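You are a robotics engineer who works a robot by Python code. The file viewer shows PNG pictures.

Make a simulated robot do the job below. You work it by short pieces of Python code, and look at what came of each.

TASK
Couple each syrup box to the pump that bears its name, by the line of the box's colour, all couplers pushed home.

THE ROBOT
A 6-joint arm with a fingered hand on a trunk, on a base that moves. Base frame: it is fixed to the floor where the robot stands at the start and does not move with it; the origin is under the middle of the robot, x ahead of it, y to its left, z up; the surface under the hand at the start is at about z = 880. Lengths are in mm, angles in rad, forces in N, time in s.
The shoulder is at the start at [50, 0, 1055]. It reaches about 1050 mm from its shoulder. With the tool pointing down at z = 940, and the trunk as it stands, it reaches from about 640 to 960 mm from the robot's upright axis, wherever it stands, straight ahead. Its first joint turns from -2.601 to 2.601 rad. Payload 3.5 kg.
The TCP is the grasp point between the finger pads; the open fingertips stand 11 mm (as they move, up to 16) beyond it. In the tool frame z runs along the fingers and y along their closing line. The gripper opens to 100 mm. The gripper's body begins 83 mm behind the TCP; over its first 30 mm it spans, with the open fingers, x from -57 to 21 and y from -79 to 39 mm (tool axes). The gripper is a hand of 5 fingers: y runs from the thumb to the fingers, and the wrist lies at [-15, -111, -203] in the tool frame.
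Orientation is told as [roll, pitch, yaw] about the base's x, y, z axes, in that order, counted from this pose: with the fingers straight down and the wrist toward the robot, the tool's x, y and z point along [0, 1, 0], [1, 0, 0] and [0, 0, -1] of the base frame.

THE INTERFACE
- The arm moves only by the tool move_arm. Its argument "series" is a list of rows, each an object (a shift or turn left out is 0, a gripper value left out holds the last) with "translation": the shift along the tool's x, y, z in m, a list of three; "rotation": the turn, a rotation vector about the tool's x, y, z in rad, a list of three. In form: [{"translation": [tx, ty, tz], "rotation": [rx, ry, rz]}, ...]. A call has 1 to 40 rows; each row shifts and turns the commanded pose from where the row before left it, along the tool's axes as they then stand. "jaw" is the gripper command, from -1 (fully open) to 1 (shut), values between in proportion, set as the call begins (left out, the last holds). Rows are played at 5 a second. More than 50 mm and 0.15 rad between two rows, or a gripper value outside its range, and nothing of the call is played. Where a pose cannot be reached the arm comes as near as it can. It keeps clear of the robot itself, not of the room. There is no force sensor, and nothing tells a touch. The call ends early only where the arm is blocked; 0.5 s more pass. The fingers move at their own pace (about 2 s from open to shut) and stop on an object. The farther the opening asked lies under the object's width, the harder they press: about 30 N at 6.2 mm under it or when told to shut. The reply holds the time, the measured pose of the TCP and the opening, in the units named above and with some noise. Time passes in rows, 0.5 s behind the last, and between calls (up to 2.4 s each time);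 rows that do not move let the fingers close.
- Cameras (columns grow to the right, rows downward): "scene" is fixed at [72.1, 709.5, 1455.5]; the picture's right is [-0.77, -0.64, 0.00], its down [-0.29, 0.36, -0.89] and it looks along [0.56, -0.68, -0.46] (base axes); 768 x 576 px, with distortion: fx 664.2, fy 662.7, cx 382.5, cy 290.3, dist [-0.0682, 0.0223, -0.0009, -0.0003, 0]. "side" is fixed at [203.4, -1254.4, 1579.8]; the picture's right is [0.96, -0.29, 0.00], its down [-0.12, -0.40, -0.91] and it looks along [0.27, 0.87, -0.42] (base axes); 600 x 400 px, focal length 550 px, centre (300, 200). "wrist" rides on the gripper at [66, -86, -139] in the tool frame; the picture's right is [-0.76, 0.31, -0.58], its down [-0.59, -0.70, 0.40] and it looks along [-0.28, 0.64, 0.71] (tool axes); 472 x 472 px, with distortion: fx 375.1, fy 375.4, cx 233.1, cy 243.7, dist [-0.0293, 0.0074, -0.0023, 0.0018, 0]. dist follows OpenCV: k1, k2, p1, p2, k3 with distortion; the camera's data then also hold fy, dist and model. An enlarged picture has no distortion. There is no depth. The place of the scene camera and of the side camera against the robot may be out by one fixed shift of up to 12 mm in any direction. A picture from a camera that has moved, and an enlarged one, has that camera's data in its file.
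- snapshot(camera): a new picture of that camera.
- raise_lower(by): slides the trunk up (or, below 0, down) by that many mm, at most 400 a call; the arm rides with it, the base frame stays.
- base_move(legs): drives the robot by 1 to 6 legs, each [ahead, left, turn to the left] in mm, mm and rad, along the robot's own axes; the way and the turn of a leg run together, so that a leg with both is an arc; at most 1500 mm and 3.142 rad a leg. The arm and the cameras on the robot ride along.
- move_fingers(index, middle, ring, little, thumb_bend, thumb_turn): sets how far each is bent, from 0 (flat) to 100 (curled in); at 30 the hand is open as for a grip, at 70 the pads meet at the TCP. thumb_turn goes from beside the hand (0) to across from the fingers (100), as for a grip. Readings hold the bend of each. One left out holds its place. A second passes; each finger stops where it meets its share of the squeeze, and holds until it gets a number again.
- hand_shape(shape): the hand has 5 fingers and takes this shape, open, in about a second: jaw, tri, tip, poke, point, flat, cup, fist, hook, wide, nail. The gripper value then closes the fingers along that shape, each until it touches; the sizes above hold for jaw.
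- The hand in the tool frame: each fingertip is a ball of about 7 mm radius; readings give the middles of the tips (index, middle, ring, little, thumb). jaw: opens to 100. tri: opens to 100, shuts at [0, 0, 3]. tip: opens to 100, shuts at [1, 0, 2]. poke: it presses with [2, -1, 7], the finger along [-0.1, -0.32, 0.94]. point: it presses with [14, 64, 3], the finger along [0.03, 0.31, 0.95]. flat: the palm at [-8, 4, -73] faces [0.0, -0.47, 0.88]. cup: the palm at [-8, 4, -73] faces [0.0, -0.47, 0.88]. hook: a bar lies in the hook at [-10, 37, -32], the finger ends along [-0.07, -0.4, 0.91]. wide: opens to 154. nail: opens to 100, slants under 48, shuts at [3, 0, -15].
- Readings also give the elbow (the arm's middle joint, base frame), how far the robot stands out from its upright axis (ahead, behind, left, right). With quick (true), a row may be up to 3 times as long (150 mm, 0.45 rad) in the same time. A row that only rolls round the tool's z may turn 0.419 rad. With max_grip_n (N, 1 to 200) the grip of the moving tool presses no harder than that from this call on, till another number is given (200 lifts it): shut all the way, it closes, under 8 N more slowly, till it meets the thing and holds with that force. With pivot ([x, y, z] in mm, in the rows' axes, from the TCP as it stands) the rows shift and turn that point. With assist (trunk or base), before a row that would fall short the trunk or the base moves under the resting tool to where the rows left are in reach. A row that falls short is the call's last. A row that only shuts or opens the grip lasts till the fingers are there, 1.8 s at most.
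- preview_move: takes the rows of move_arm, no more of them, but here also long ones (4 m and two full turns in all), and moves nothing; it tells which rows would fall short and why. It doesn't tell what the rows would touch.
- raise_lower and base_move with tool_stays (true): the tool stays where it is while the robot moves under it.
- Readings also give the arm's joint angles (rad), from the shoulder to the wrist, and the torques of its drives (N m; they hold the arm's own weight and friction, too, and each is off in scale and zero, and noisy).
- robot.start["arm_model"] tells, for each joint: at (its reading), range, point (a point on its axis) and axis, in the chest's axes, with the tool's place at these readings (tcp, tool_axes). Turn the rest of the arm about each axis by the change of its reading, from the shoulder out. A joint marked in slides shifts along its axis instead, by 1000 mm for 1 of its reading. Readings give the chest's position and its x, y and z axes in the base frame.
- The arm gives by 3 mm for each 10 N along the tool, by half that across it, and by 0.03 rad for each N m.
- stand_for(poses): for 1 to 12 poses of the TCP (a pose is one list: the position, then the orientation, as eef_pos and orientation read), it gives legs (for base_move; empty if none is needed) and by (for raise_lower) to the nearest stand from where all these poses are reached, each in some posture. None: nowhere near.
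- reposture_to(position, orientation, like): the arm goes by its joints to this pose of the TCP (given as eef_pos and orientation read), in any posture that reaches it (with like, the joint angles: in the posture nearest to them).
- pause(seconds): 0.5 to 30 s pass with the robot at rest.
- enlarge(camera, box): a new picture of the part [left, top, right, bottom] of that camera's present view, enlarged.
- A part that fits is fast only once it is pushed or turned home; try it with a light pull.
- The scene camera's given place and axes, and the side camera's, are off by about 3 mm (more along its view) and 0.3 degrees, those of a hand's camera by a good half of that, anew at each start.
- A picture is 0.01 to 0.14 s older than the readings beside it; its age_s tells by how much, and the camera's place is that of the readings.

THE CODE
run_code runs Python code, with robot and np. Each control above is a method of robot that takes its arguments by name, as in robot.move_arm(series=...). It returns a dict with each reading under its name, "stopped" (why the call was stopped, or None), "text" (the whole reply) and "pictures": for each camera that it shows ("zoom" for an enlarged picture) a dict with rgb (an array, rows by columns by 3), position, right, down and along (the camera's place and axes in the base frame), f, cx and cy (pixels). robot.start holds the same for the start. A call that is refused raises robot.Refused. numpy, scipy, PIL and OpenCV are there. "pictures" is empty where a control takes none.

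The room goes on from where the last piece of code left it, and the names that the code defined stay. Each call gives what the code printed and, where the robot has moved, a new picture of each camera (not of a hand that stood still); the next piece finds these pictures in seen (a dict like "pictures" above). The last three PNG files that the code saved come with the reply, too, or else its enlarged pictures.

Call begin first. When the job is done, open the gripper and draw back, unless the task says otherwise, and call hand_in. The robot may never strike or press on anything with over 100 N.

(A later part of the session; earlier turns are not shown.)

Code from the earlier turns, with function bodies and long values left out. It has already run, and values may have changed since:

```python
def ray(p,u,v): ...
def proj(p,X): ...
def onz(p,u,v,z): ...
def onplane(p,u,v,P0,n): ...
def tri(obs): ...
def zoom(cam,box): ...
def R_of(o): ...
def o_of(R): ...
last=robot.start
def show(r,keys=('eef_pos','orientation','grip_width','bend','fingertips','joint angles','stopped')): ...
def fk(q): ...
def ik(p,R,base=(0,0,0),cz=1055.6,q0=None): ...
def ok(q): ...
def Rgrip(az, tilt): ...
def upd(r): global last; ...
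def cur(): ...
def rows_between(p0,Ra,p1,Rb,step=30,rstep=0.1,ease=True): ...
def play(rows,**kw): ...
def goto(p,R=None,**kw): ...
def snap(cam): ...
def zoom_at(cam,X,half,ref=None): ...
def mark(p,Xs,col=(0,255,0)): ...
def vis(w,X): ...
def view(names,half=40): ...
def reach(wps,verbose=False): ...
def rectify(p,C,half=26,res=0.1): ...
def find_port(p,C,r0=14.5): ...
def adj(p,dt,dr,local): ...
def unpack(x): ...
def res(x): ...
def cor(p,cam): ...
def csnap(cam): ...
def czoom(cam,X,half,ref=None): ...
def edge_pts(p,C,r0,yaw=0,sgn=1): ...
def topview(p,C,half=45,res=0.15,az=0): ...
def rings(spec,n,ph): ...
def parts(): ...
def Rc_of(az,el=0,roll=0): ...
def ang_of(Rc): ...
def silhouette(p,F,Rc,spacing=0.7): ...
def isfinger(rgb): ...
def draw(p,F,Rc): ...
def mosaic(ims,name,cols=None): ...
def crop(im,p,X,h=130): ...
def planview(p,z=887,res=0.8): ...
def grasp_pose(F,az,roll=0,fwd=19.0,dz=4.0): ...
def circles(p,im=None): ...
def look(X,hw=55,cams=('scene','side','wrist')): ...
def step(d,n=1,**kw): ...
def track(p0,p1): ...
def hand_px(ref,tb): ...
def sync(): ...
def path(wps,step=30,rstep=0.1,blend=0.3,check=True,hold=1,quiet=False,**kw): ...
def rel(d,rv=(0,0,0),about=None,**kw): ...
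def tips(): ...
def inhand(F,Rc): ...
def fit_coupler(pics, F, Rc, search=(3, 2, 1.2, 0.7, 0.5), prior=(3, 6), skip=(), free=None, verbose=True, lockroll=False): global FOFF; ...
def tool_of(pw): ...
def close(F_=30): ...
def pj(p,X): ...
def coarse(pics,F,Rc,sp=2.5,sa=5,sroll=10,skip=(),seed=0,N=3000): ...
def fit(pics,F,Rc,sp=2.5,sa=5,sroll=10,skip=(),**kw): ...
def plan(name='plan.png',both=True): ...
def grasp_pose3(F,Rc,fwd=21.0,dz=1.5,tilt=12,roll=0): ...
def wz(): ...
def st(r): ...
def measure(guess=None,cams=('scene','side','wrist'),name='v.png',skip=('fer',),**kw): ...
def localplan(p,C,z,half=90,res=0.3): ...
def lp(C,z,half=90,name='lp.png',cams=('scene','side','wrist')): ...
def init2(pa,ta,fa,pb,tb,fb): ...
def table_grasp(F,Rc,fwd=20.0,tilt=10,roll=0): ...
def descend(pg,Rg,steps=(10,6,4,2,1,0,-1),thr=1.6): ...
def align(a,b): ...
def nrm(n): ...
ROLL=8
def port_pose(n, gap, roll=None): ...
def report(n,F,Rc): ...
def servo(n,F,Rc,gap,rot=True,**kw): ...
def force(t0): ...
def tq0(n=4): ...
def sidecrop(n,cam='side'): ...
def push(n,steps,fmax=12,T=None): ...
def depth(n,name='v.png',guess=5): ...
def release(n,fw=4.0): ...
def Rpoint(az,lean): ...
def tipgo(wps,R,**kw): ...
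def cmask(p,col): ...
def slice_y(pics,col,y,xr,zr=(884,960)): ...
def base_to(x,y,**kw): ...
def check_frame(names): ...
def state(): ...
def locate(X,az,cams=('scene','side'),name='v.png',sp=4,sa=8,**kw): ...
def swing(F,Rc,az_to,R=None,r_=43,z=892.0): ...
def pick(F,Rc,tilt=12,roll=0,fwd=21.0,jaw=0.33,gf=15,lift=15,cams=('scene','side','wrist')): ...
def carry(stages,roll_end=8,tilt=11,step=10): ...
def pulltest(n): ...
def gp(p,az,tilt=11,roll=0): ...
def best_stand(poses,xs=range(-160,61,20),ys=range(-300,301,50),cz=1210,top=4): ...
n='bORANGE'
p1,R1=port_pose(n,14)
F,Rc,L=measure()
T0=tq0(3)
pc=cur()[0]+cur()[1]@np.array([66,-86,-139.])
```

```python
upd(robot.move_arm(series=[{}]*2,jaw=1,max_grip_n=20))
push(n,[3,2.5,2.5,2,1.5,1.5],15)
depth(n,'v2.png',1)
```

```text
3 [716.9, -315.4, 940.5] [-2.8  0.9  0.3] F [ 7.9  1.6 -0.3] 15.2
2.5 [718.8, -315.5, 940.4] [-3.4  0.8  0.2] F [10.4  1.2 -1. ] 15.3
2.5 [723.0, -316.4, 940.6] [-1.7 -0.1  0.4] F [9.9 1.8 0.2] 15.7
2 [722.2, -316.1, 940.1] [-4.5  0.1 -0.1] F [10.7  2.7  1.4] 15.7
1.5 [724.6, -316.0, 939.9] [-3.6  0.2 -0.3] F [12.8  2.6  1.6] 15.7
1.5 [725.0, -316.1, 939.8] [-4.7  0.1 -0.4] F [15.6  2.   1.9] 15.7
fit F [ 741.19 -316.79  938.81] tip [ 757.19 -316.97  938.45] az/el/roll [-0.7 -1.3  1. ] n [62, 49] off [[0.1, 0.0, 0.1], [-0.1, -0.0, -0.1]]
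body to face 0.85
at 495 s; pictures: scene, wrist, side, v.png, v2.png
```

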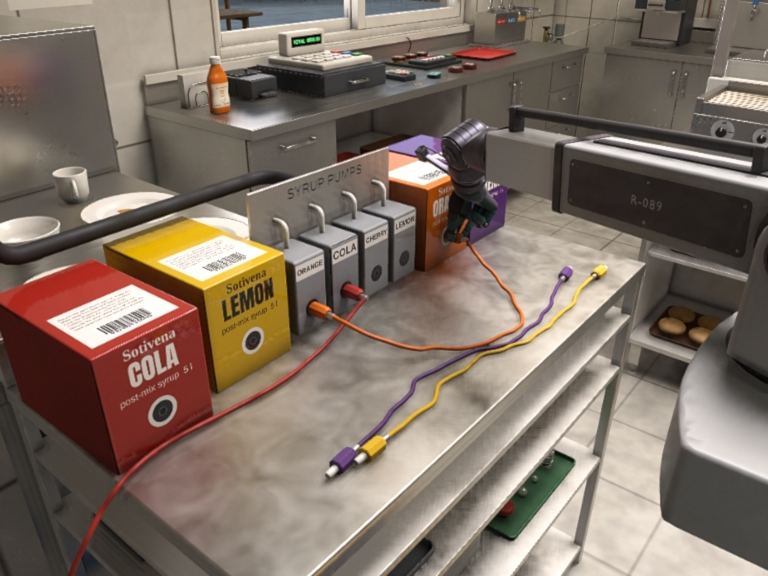

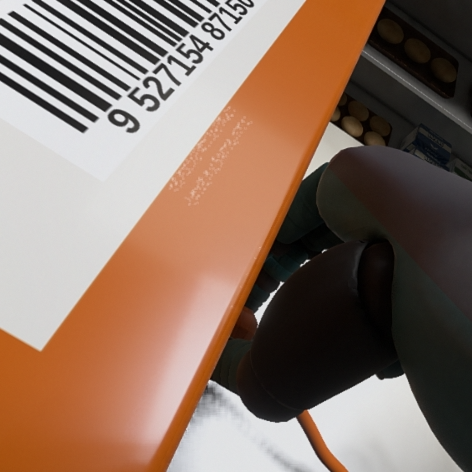

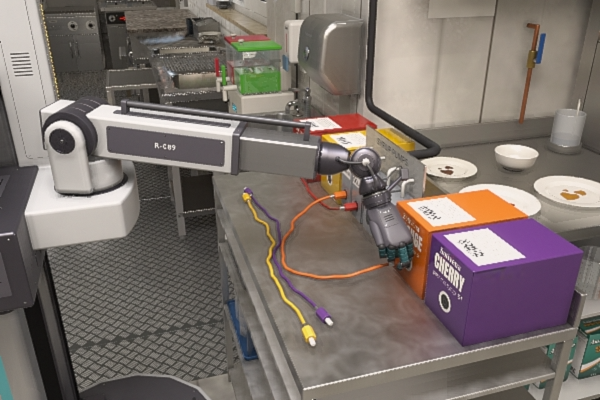

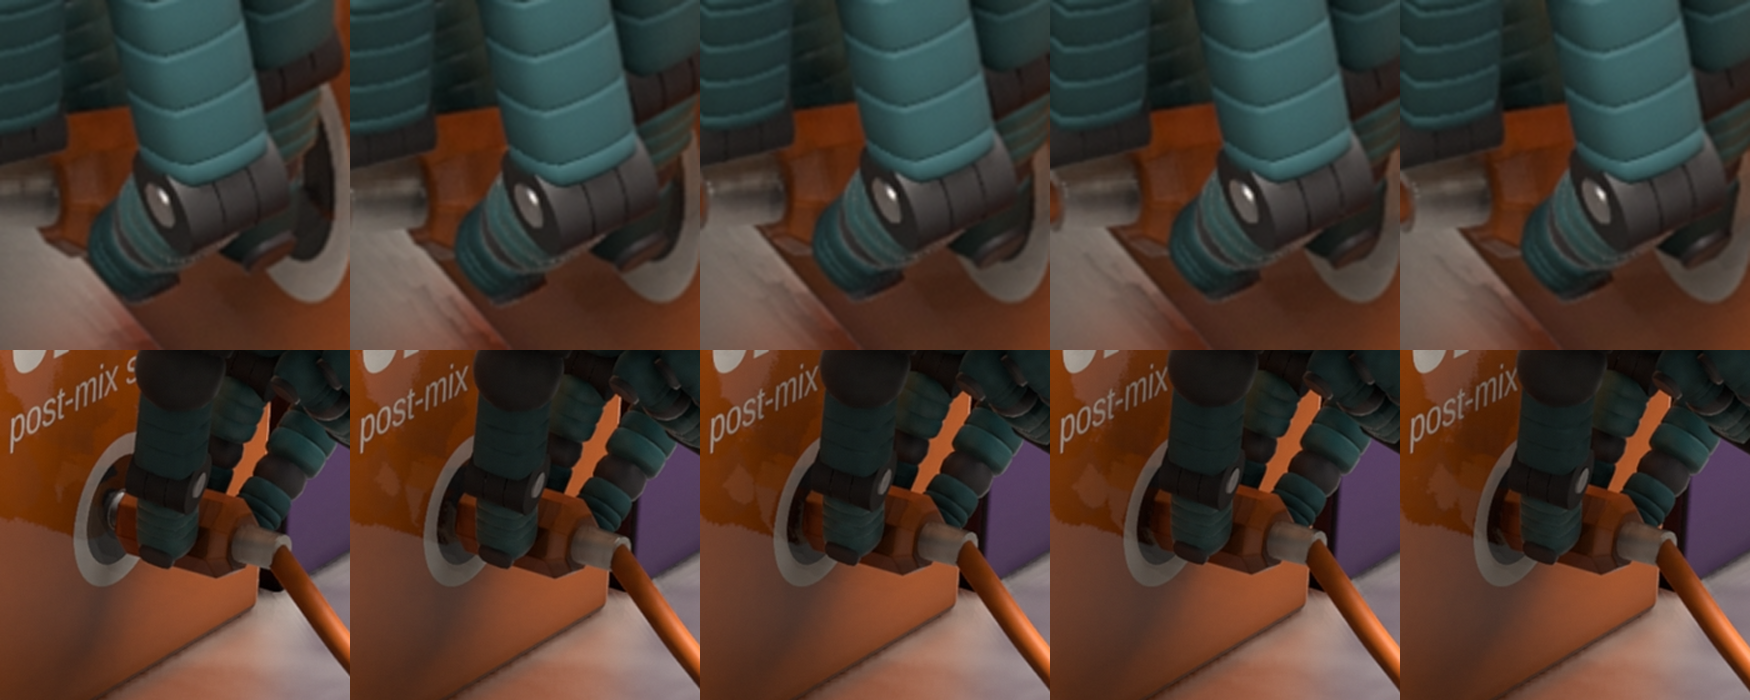

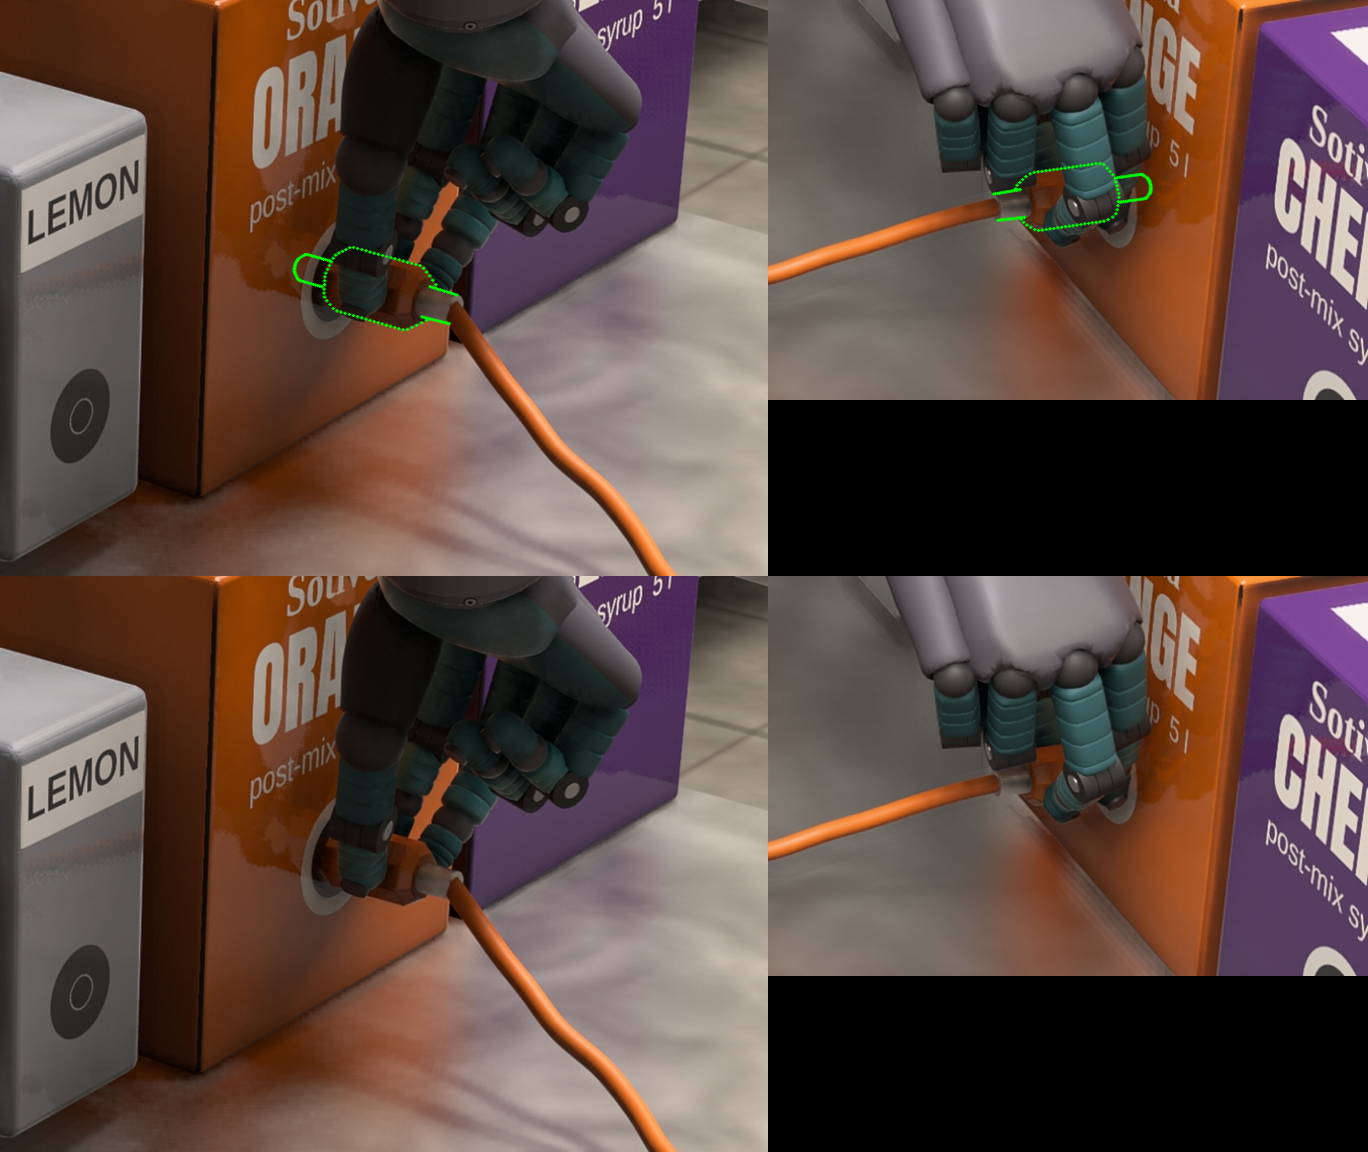

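```python
im=pulltest(n);mosaic(im,'v.png',2)
depth(n,'v2.png',1)
```

```text
pull [2.5 2.2 1.9]
pull [-0.8  0.7 -0.1]
pull [-5.1  1.1  0.5]
fit F [ 740.84 -316.34  938.47] tip [ 756.83 -317.05  938.3 ] az/el/roll [-2.6 -0.6  1.2] n [63, 52] off [[0.1, 0.0, 0.1], [-0.1, -0.0, -0.1]]
body to face 1.2
at 499 s; pictures: scene, wrist, side, v.png, v2.png
```

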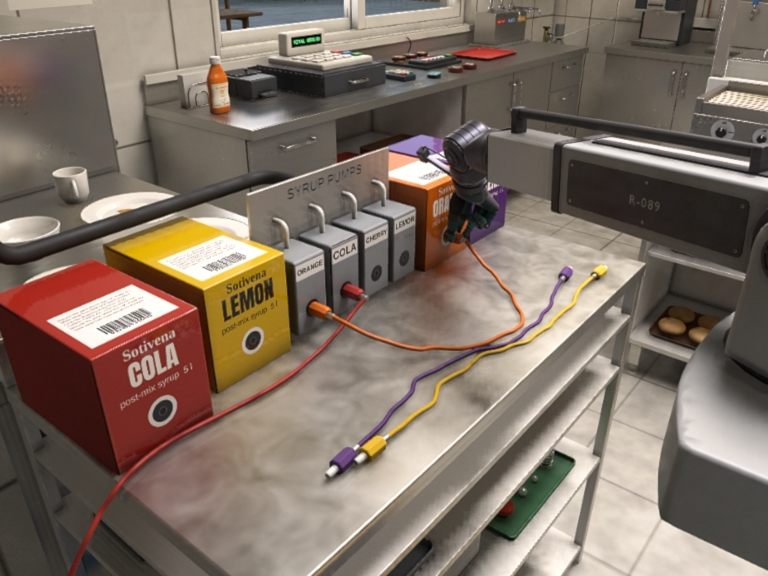

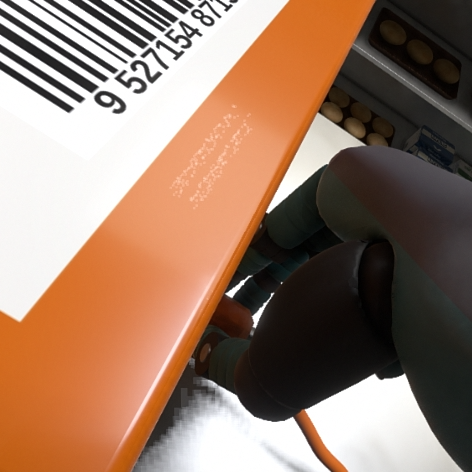

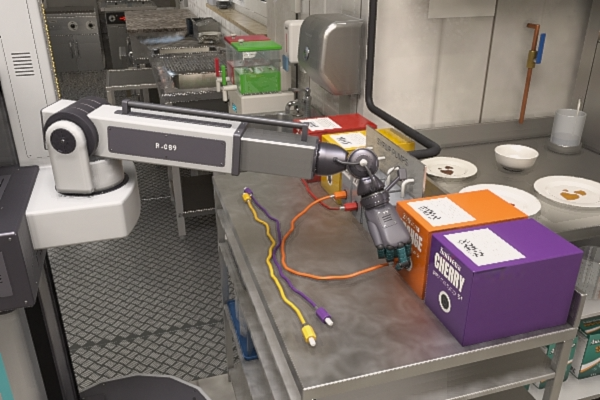

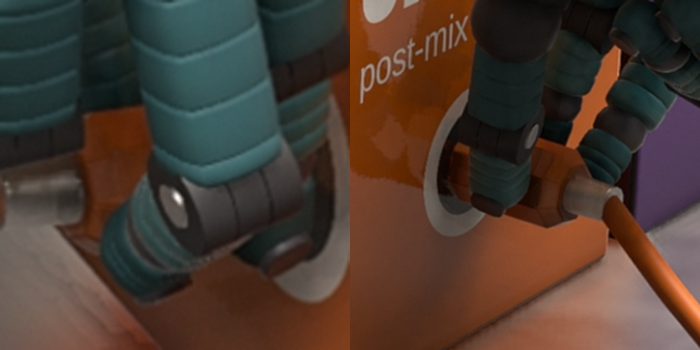

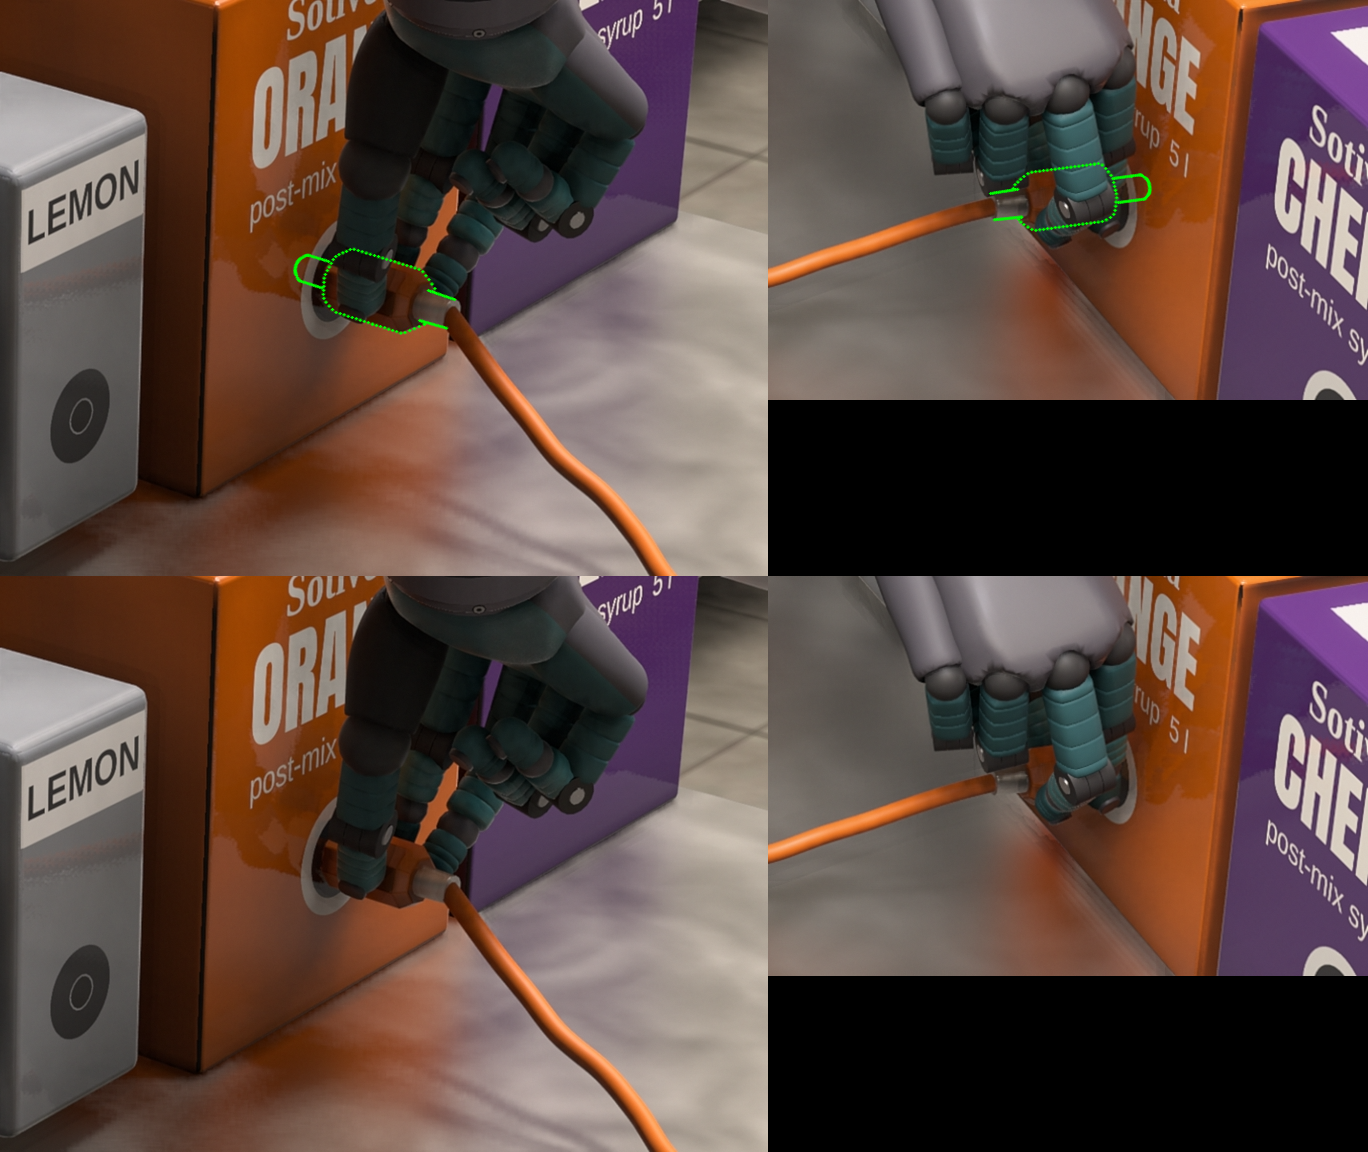

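```python
upd(robot.move_arm(series=[{}]*2,jaw=1,max_grip_n=20))
push(n,[4,3,2,1.5],13)
rel(-5*nrm(n),step=3,quiet=True);print(force(T0))
release(n,0)
depth(n,'v2.png',1)
```

```text
4 [722.5, -316.0, 939.3] [-2.2  0.3 -0.9] F [5.  2.9 0.6] 14.6
3 [723.5, -315.8, 939.0] [-4.2  0.4 -1.2] F [ 9.2  2.8 -0.2] 14.5
2 [724.4, -316.6, 940.9] [-5.3 -0.4  0.7] F [10.   4.4  1.8] 13.6
1.5 [725.8, -316.5, 940.3] [-5.4 -0.3  0.1] F [ 9.8  5.1 -0.6] 13.8
[ 3.549  2.957 -0.51 ]
at [ 642.  -314.6 1049.8] err [-0.2  1.8 -0.4] rot err [ 0.03 -0.07  0.08] w 35.1 tq [-0.48, 13.03, -0.63, 3.14, -0.17, 0.28, 0.08]
fit F [ 741.89 -316.53  938.98] tip [ 757.89 -316.71  939.15] az/el/roll [-0.6  0.6  7.8] n [90, 90] off [[-0.1, 0.0, -0.1], [0.1, -0.0, 0.1]]
body to face 0.15
at 512 s; pictures: scene, wrist, side, v.png, v2.png
```

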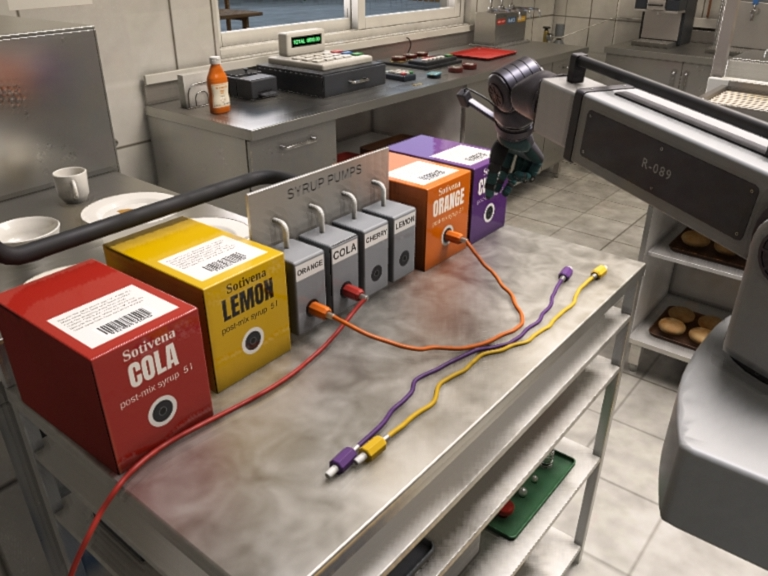

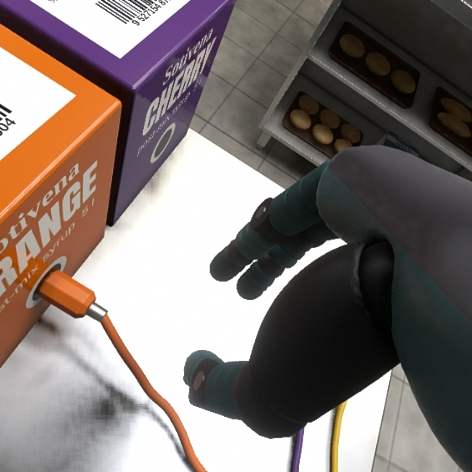

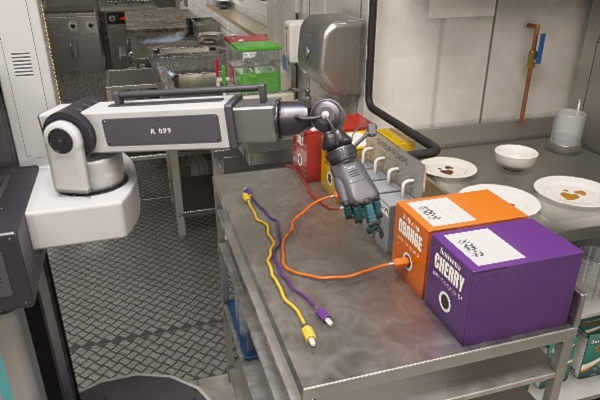

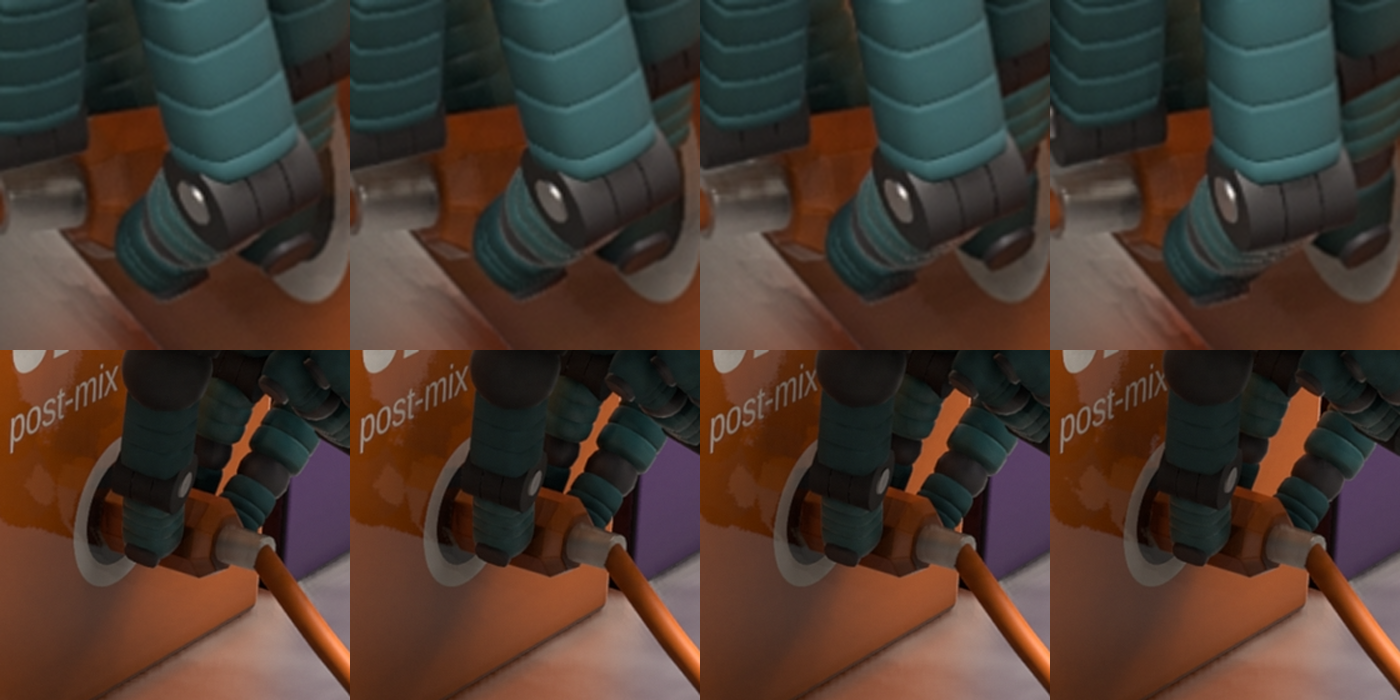

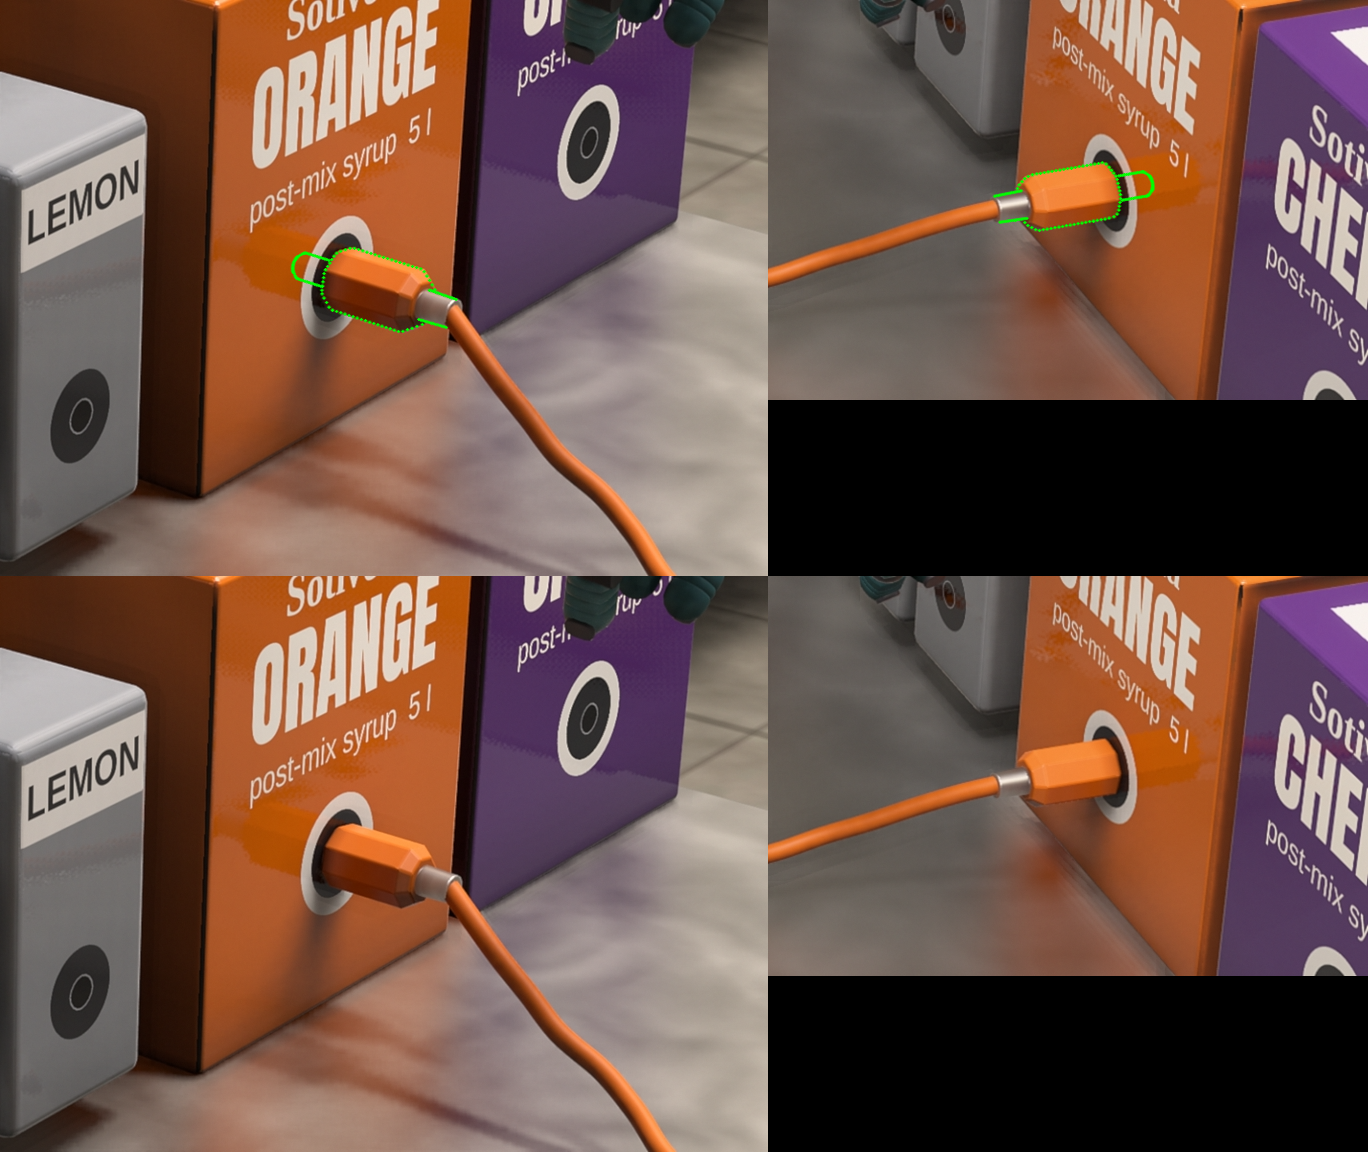

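```python
plan()
F,Rc=locate([521,-396],-90)
Fy,Rcy=locate([474,-440],-90,name='v2.png')
```

```text
fit F [ 520.8  -407.1   893.37] tip [ 523.64 -422.85  893.42] az/el/roll [-79.8   0.2   0.1] n [80, 117] off [[-0.1, -0.0, -0.0], [0.1, 0.0, 0.0]]
fit F [ 470.77 -455.23  893.39] tip [ 470.38 -471.22  893.4 ] az/el/roll [-91.4   0.   -0.6] n [90, 114] off [[-0.1, -0.0, -0.1], [0.1, 0.0, 0.1]]
at 512 s; pictures: plan.png, v.png, v2.png
```

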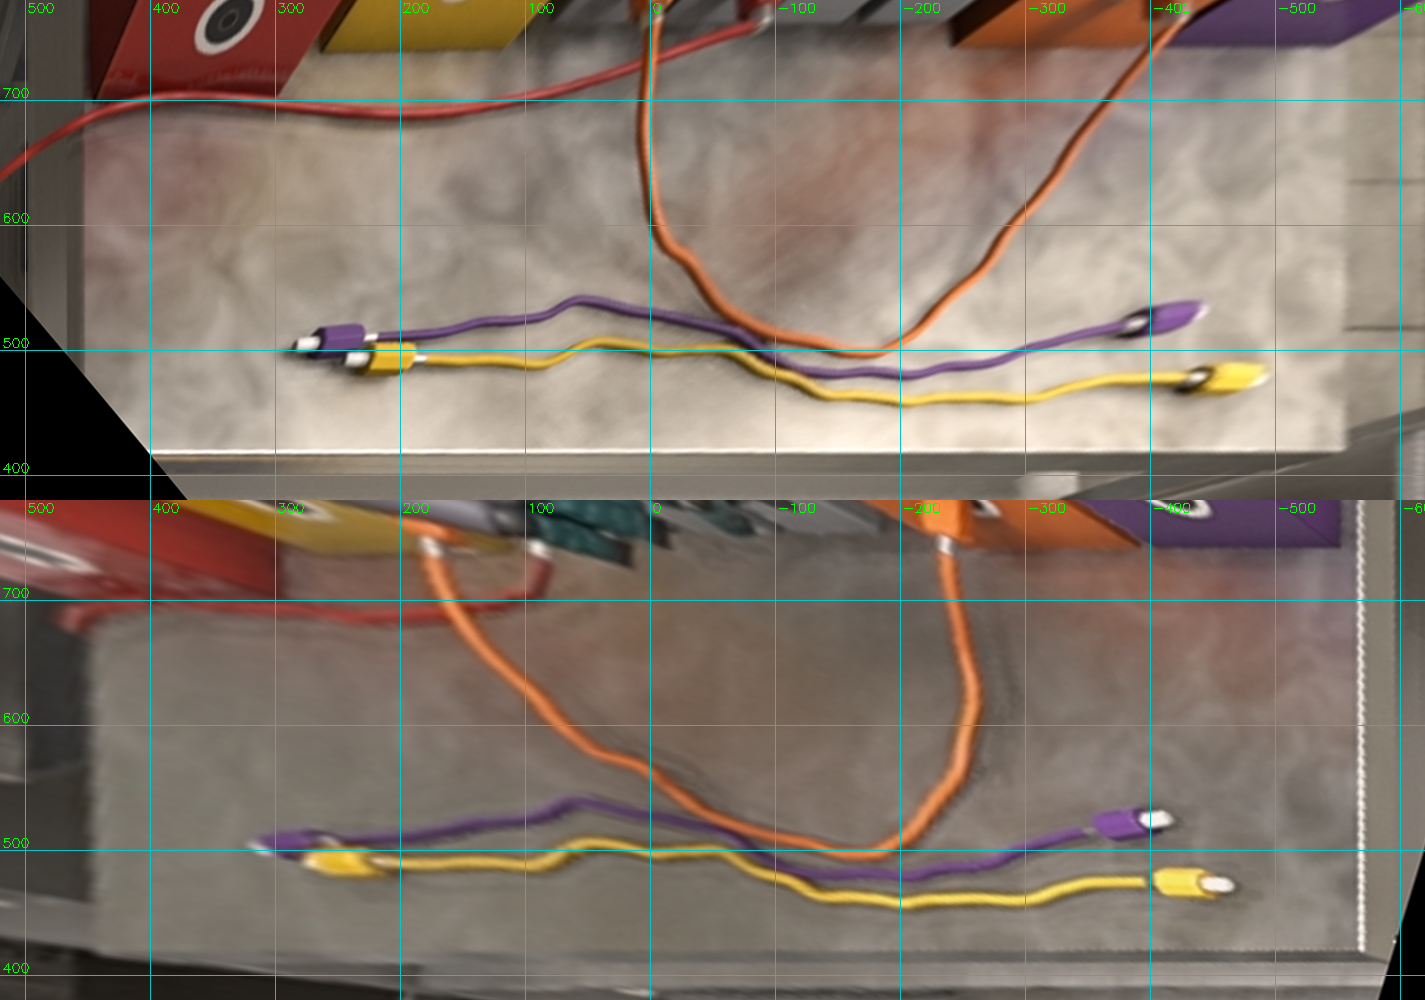

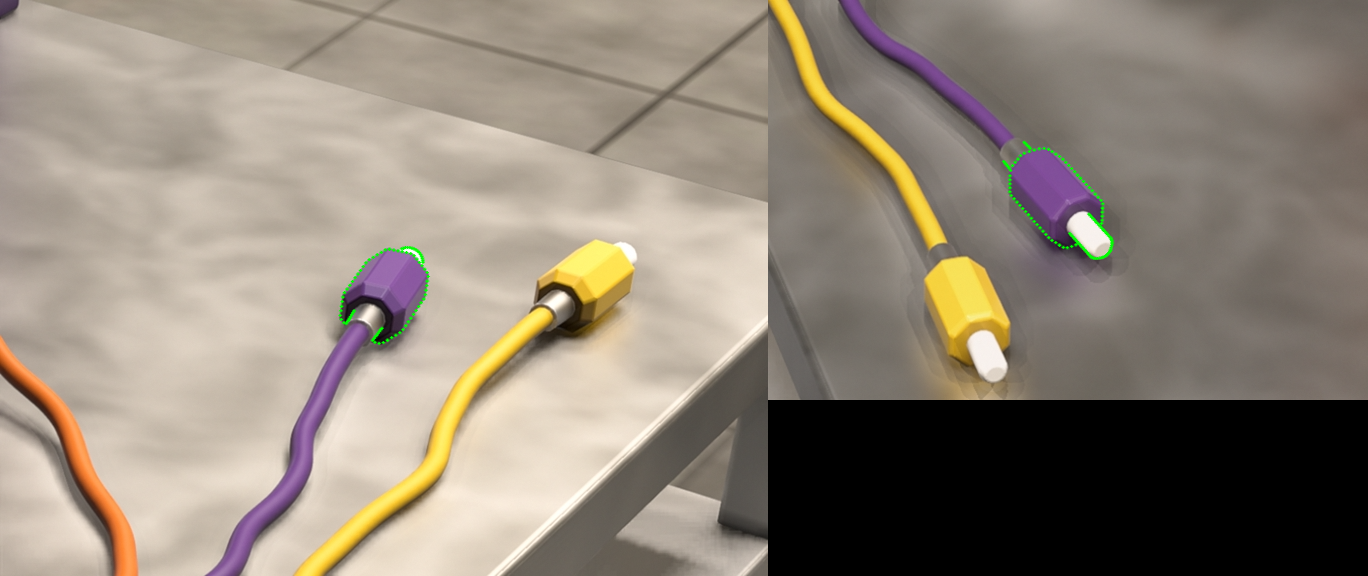

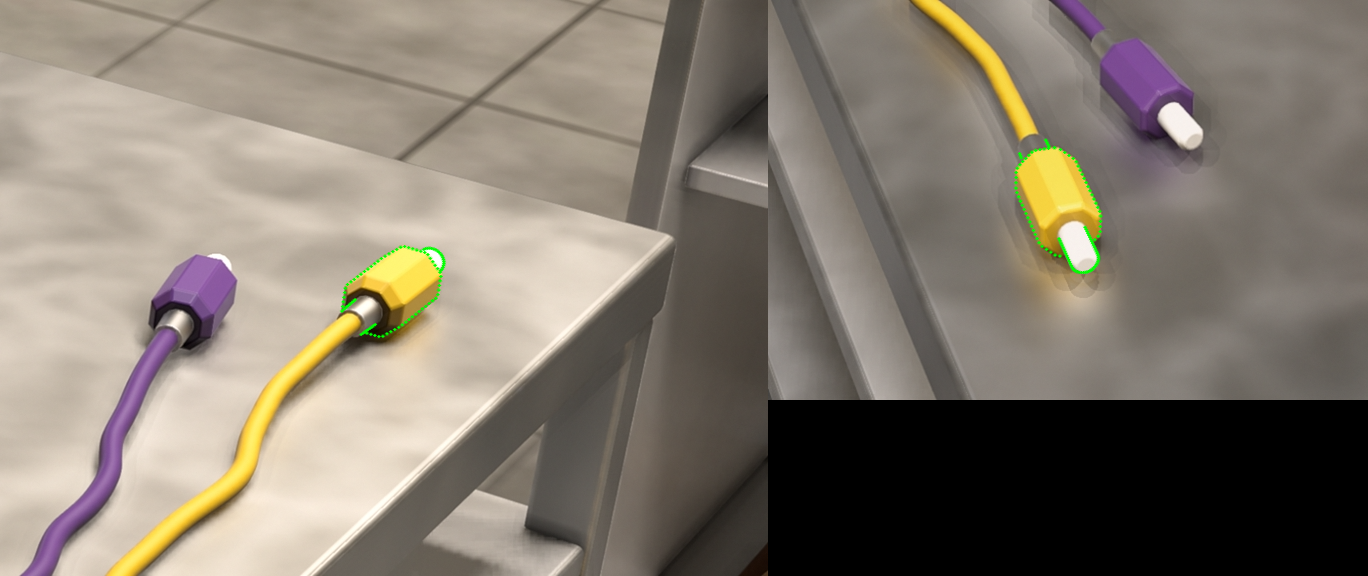

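```python
pg,Rg=table_grasp(F,Rc,21,12,0)
poses=[(pg,Rg),(pg+[0,0,60],Rg),gp([600,-430,940],-50,11,3),gp([660,-470,941],-20,11,6),port_pose('bCHERRY',25),port_pose('bCHERRY',-20)]
for b in [(41,2),(50,0),(60,0),(60,-50),(60,50),(40,-50),(20,-50),(60,-100)]:
    print(b,[round(ok(ik(p,R,(b[0],b[1],0),1210)),2) for p,R in poses])
print(best_stand(poses))
```

```text
(41, 2) [0.25, 0.17, 0.48, 0.58, 0.58, 0.44]
(50, 0) [0.25, 0.17, 0.49, 0.61, 0.62, 0.47]
(60, 0) [0.26, 0.18, 0.49, 0.64, 0.65, 0.51]
(60, -50) [0.23, 0.14, 0.46, 0.57, 0.56, 0.62]
(60, 50) [0.29, 0.21, 0.53, 0.53, 0.52, 0.38]
(40, -50) [0.22, 0.13, 0.44, 0.64, 0.63, 0.55]
(20, -50) [0.2, 0.12, 0.43, 0.62, 0.63, 0.48]
(60, -100) [0.2, 0.1, 0.42, 0.48, 0.45, 0.61]
[(np.float64(0.24), 60, 100, 0.24), (np.float64(0.21), 60, 50, 0.21), (np.float64(0.2), 40, 100, 0.19), (np.float64(0.2), 40, 50, 0.2)]
at 512 s; pictures: none, as the robot has not moved
```

```python
print(reach([(pg+[20,0,100],Rg),(pg+[0,0,40],Rg)],True))
path([(pg+[40,20,100],Rc_of(-45)@Rgrip(0,12)),(pg+[0,0,60],Rg),(pg+[0,0,30],Rg)],step=25,rstep=0.1,jaw=0.33)
F,Rc=locate((F-17*Rc[:,0])[:2],-80,cams=('scene','side','wrist'))
print(last['fingertips'])
```

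```text
[ 0.44  1.64  0.    0.07 -0.5  -1.37  1.49] 0.28
[ 0.44  1.61  0.    0.08 -0.58 -1.5   1.74] 0.34
[ 0.45  1.59  0.    0.1  -0.61 -1.64  1.98] 0.36
[ 0.48  1.56  0.    0.13 -0.61 -1.78  2.2 ] 0.23
[ 0.52  1.54  0.    0.15 -0.58 -1.91  2.42] 0.1
[ 0.54  1.44  0.    0.14 -0.56 -1.81  2.47] 0.19
0.1
at [ 516.7 -385.   926.1] err [-0.4  1.4  1. ] rot err [-0.06 -0.19  0.48] w 34.0 tq [-0.79, 12.62, -0.66, -4.05, -0.46, -0.45, 0.07]
fit F [ 520.82 -407.17  893.49] tip [ 523.7  -422.91  893.52] az/el/roll [-79.7   0.1   0.1] n [78, 118, 134] off [[-0.1, 0.0, -0.1], [0.0, -0.0, -0.0], [0.8, -0.1, 1.9]]
[[8.0, 24.2, 3.9], [-8.4, 23.6, 2.9], [-24.4, -16.8, -41.0], [-32.6, -15.3, -49.4], [-0.1, -24.2, 3.7]]
at 518 s; pictures: scene, wrist, side, v.png
```

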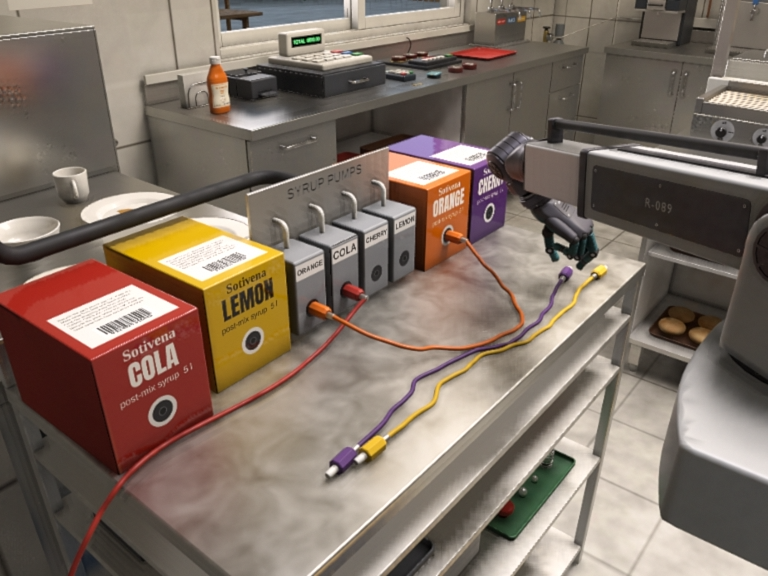

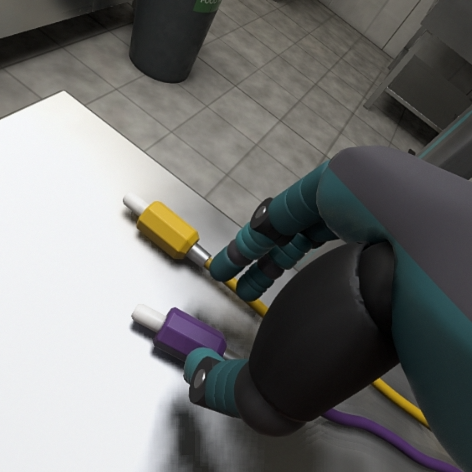

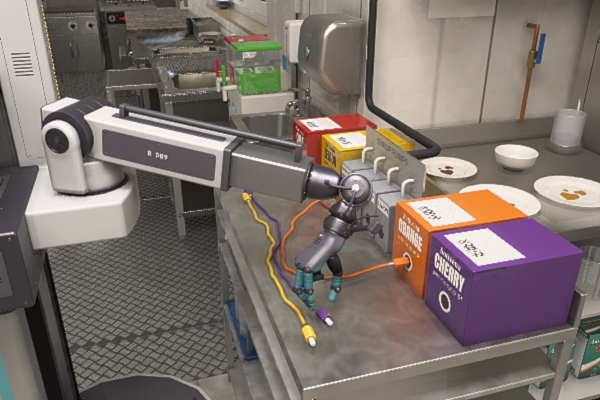

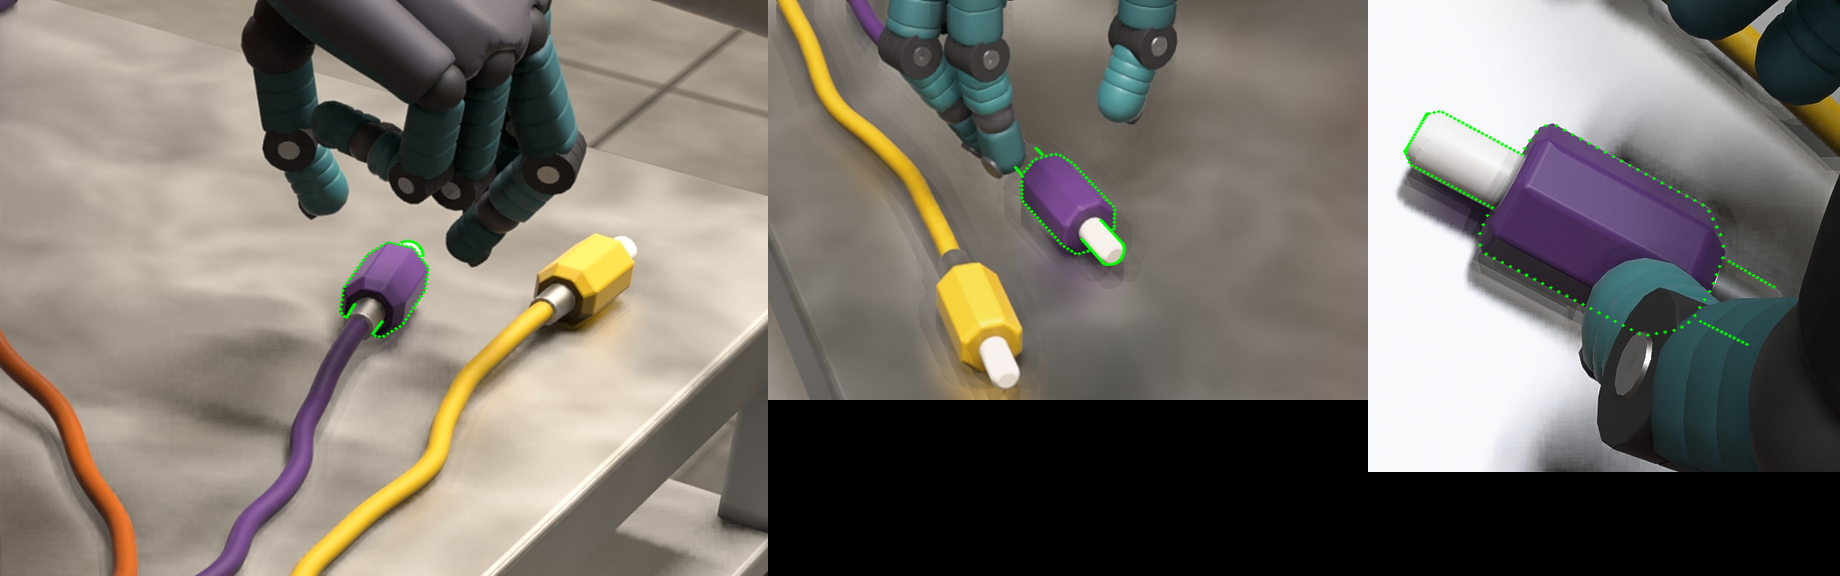

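```python
F,Rc,L=pick(F,Rc)
```

```text
at [ 516.5 -387.4  910.1] err [-0.6 -0.9 -1. ] rot err [-0.06 -0.19  0.35] w 34.0 tq [-1.27, 13.5, -1.28, -4.53, -0.43, -0.57, 0.07]
9 [516.7, -386.9, 904.5] [-0.52 13.05 -0.94 -4.42 -0.5  -0.41  0.06]
5 [517.8, -386.4, 900.4] [-0.07 13.19 -0.92 -5.47 -0.42 -0.59  0.02]
3 [515.2, -385.8, 898.4] [-0.53 12.87 -1.25 -5.35 -0.43 -0.59 -0.01]
1.5 [515.8, -385.6, 896.5] [ 0.07 13.58 -0.49 -4.66 -0.42 -0.53  0.1 ]
0.5 [516.4, -386.3, 895.3] [-0.64 12.84 -1.07 -4.88 -0.49 -0.54  0.  ]
-0.5 [516.4, -386.3, 895.4] [-0.89 13.57 -0.96 -4.3  -0.45 -0.47  0.04]
-1.5 [517.9, -384.6, 894.2] [-0.37 13.8  -1.26 -5.11 -0.46 -0.53  0.02]
528.5 w 13.6 [[9.4, 15.8, 4.4], [-8.5, 14.2, 4.0]] [-0.3, -15.9, 2.7] [63.0, 64.0, 97.0, 100.0, 64.0, 100.0]
529.3 w 13.0 [[9.4, 15.8, 4.4], [-8.4, 13.9, 4.1]] [-0.5, -15.2, 2.7] [63.0, 64.0, 100.0, 100.0, 64.0, 100.0]
at [ 516.1 -385.8  908.4] err [-1.   0.7 -0.2] rot err [ 0.2  -0.02 -0.23] w 12.9 tq [0.04, 13.59, -0.51, -4.07, -0.51, -0.58, 0.01]
530.8 w 12.9 [[9.4, 14.3, 4.3], [-8.4, 13.9, 4.1]] [0.3, -15.9, 2.9] [63.0, 64.0, 100.0, 100.0, 64.0, 100.0]
fit F [ 519.07 -407.94  907.81] tip [ 521.65 -423.73  907.81] az/el/roll [-80.7   0.    1.2] n [16, 94, 108] off [[-0.0, 0.0, -0.1], [-0.1, 0.0, 0.0], [1.2, -1.0, 1.3]]
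in hand [20.4  0.1  4.7] tilt 11.8 side 1.1
at 531 s; pictures: scene, wrist, side, v2.png, v.png
```

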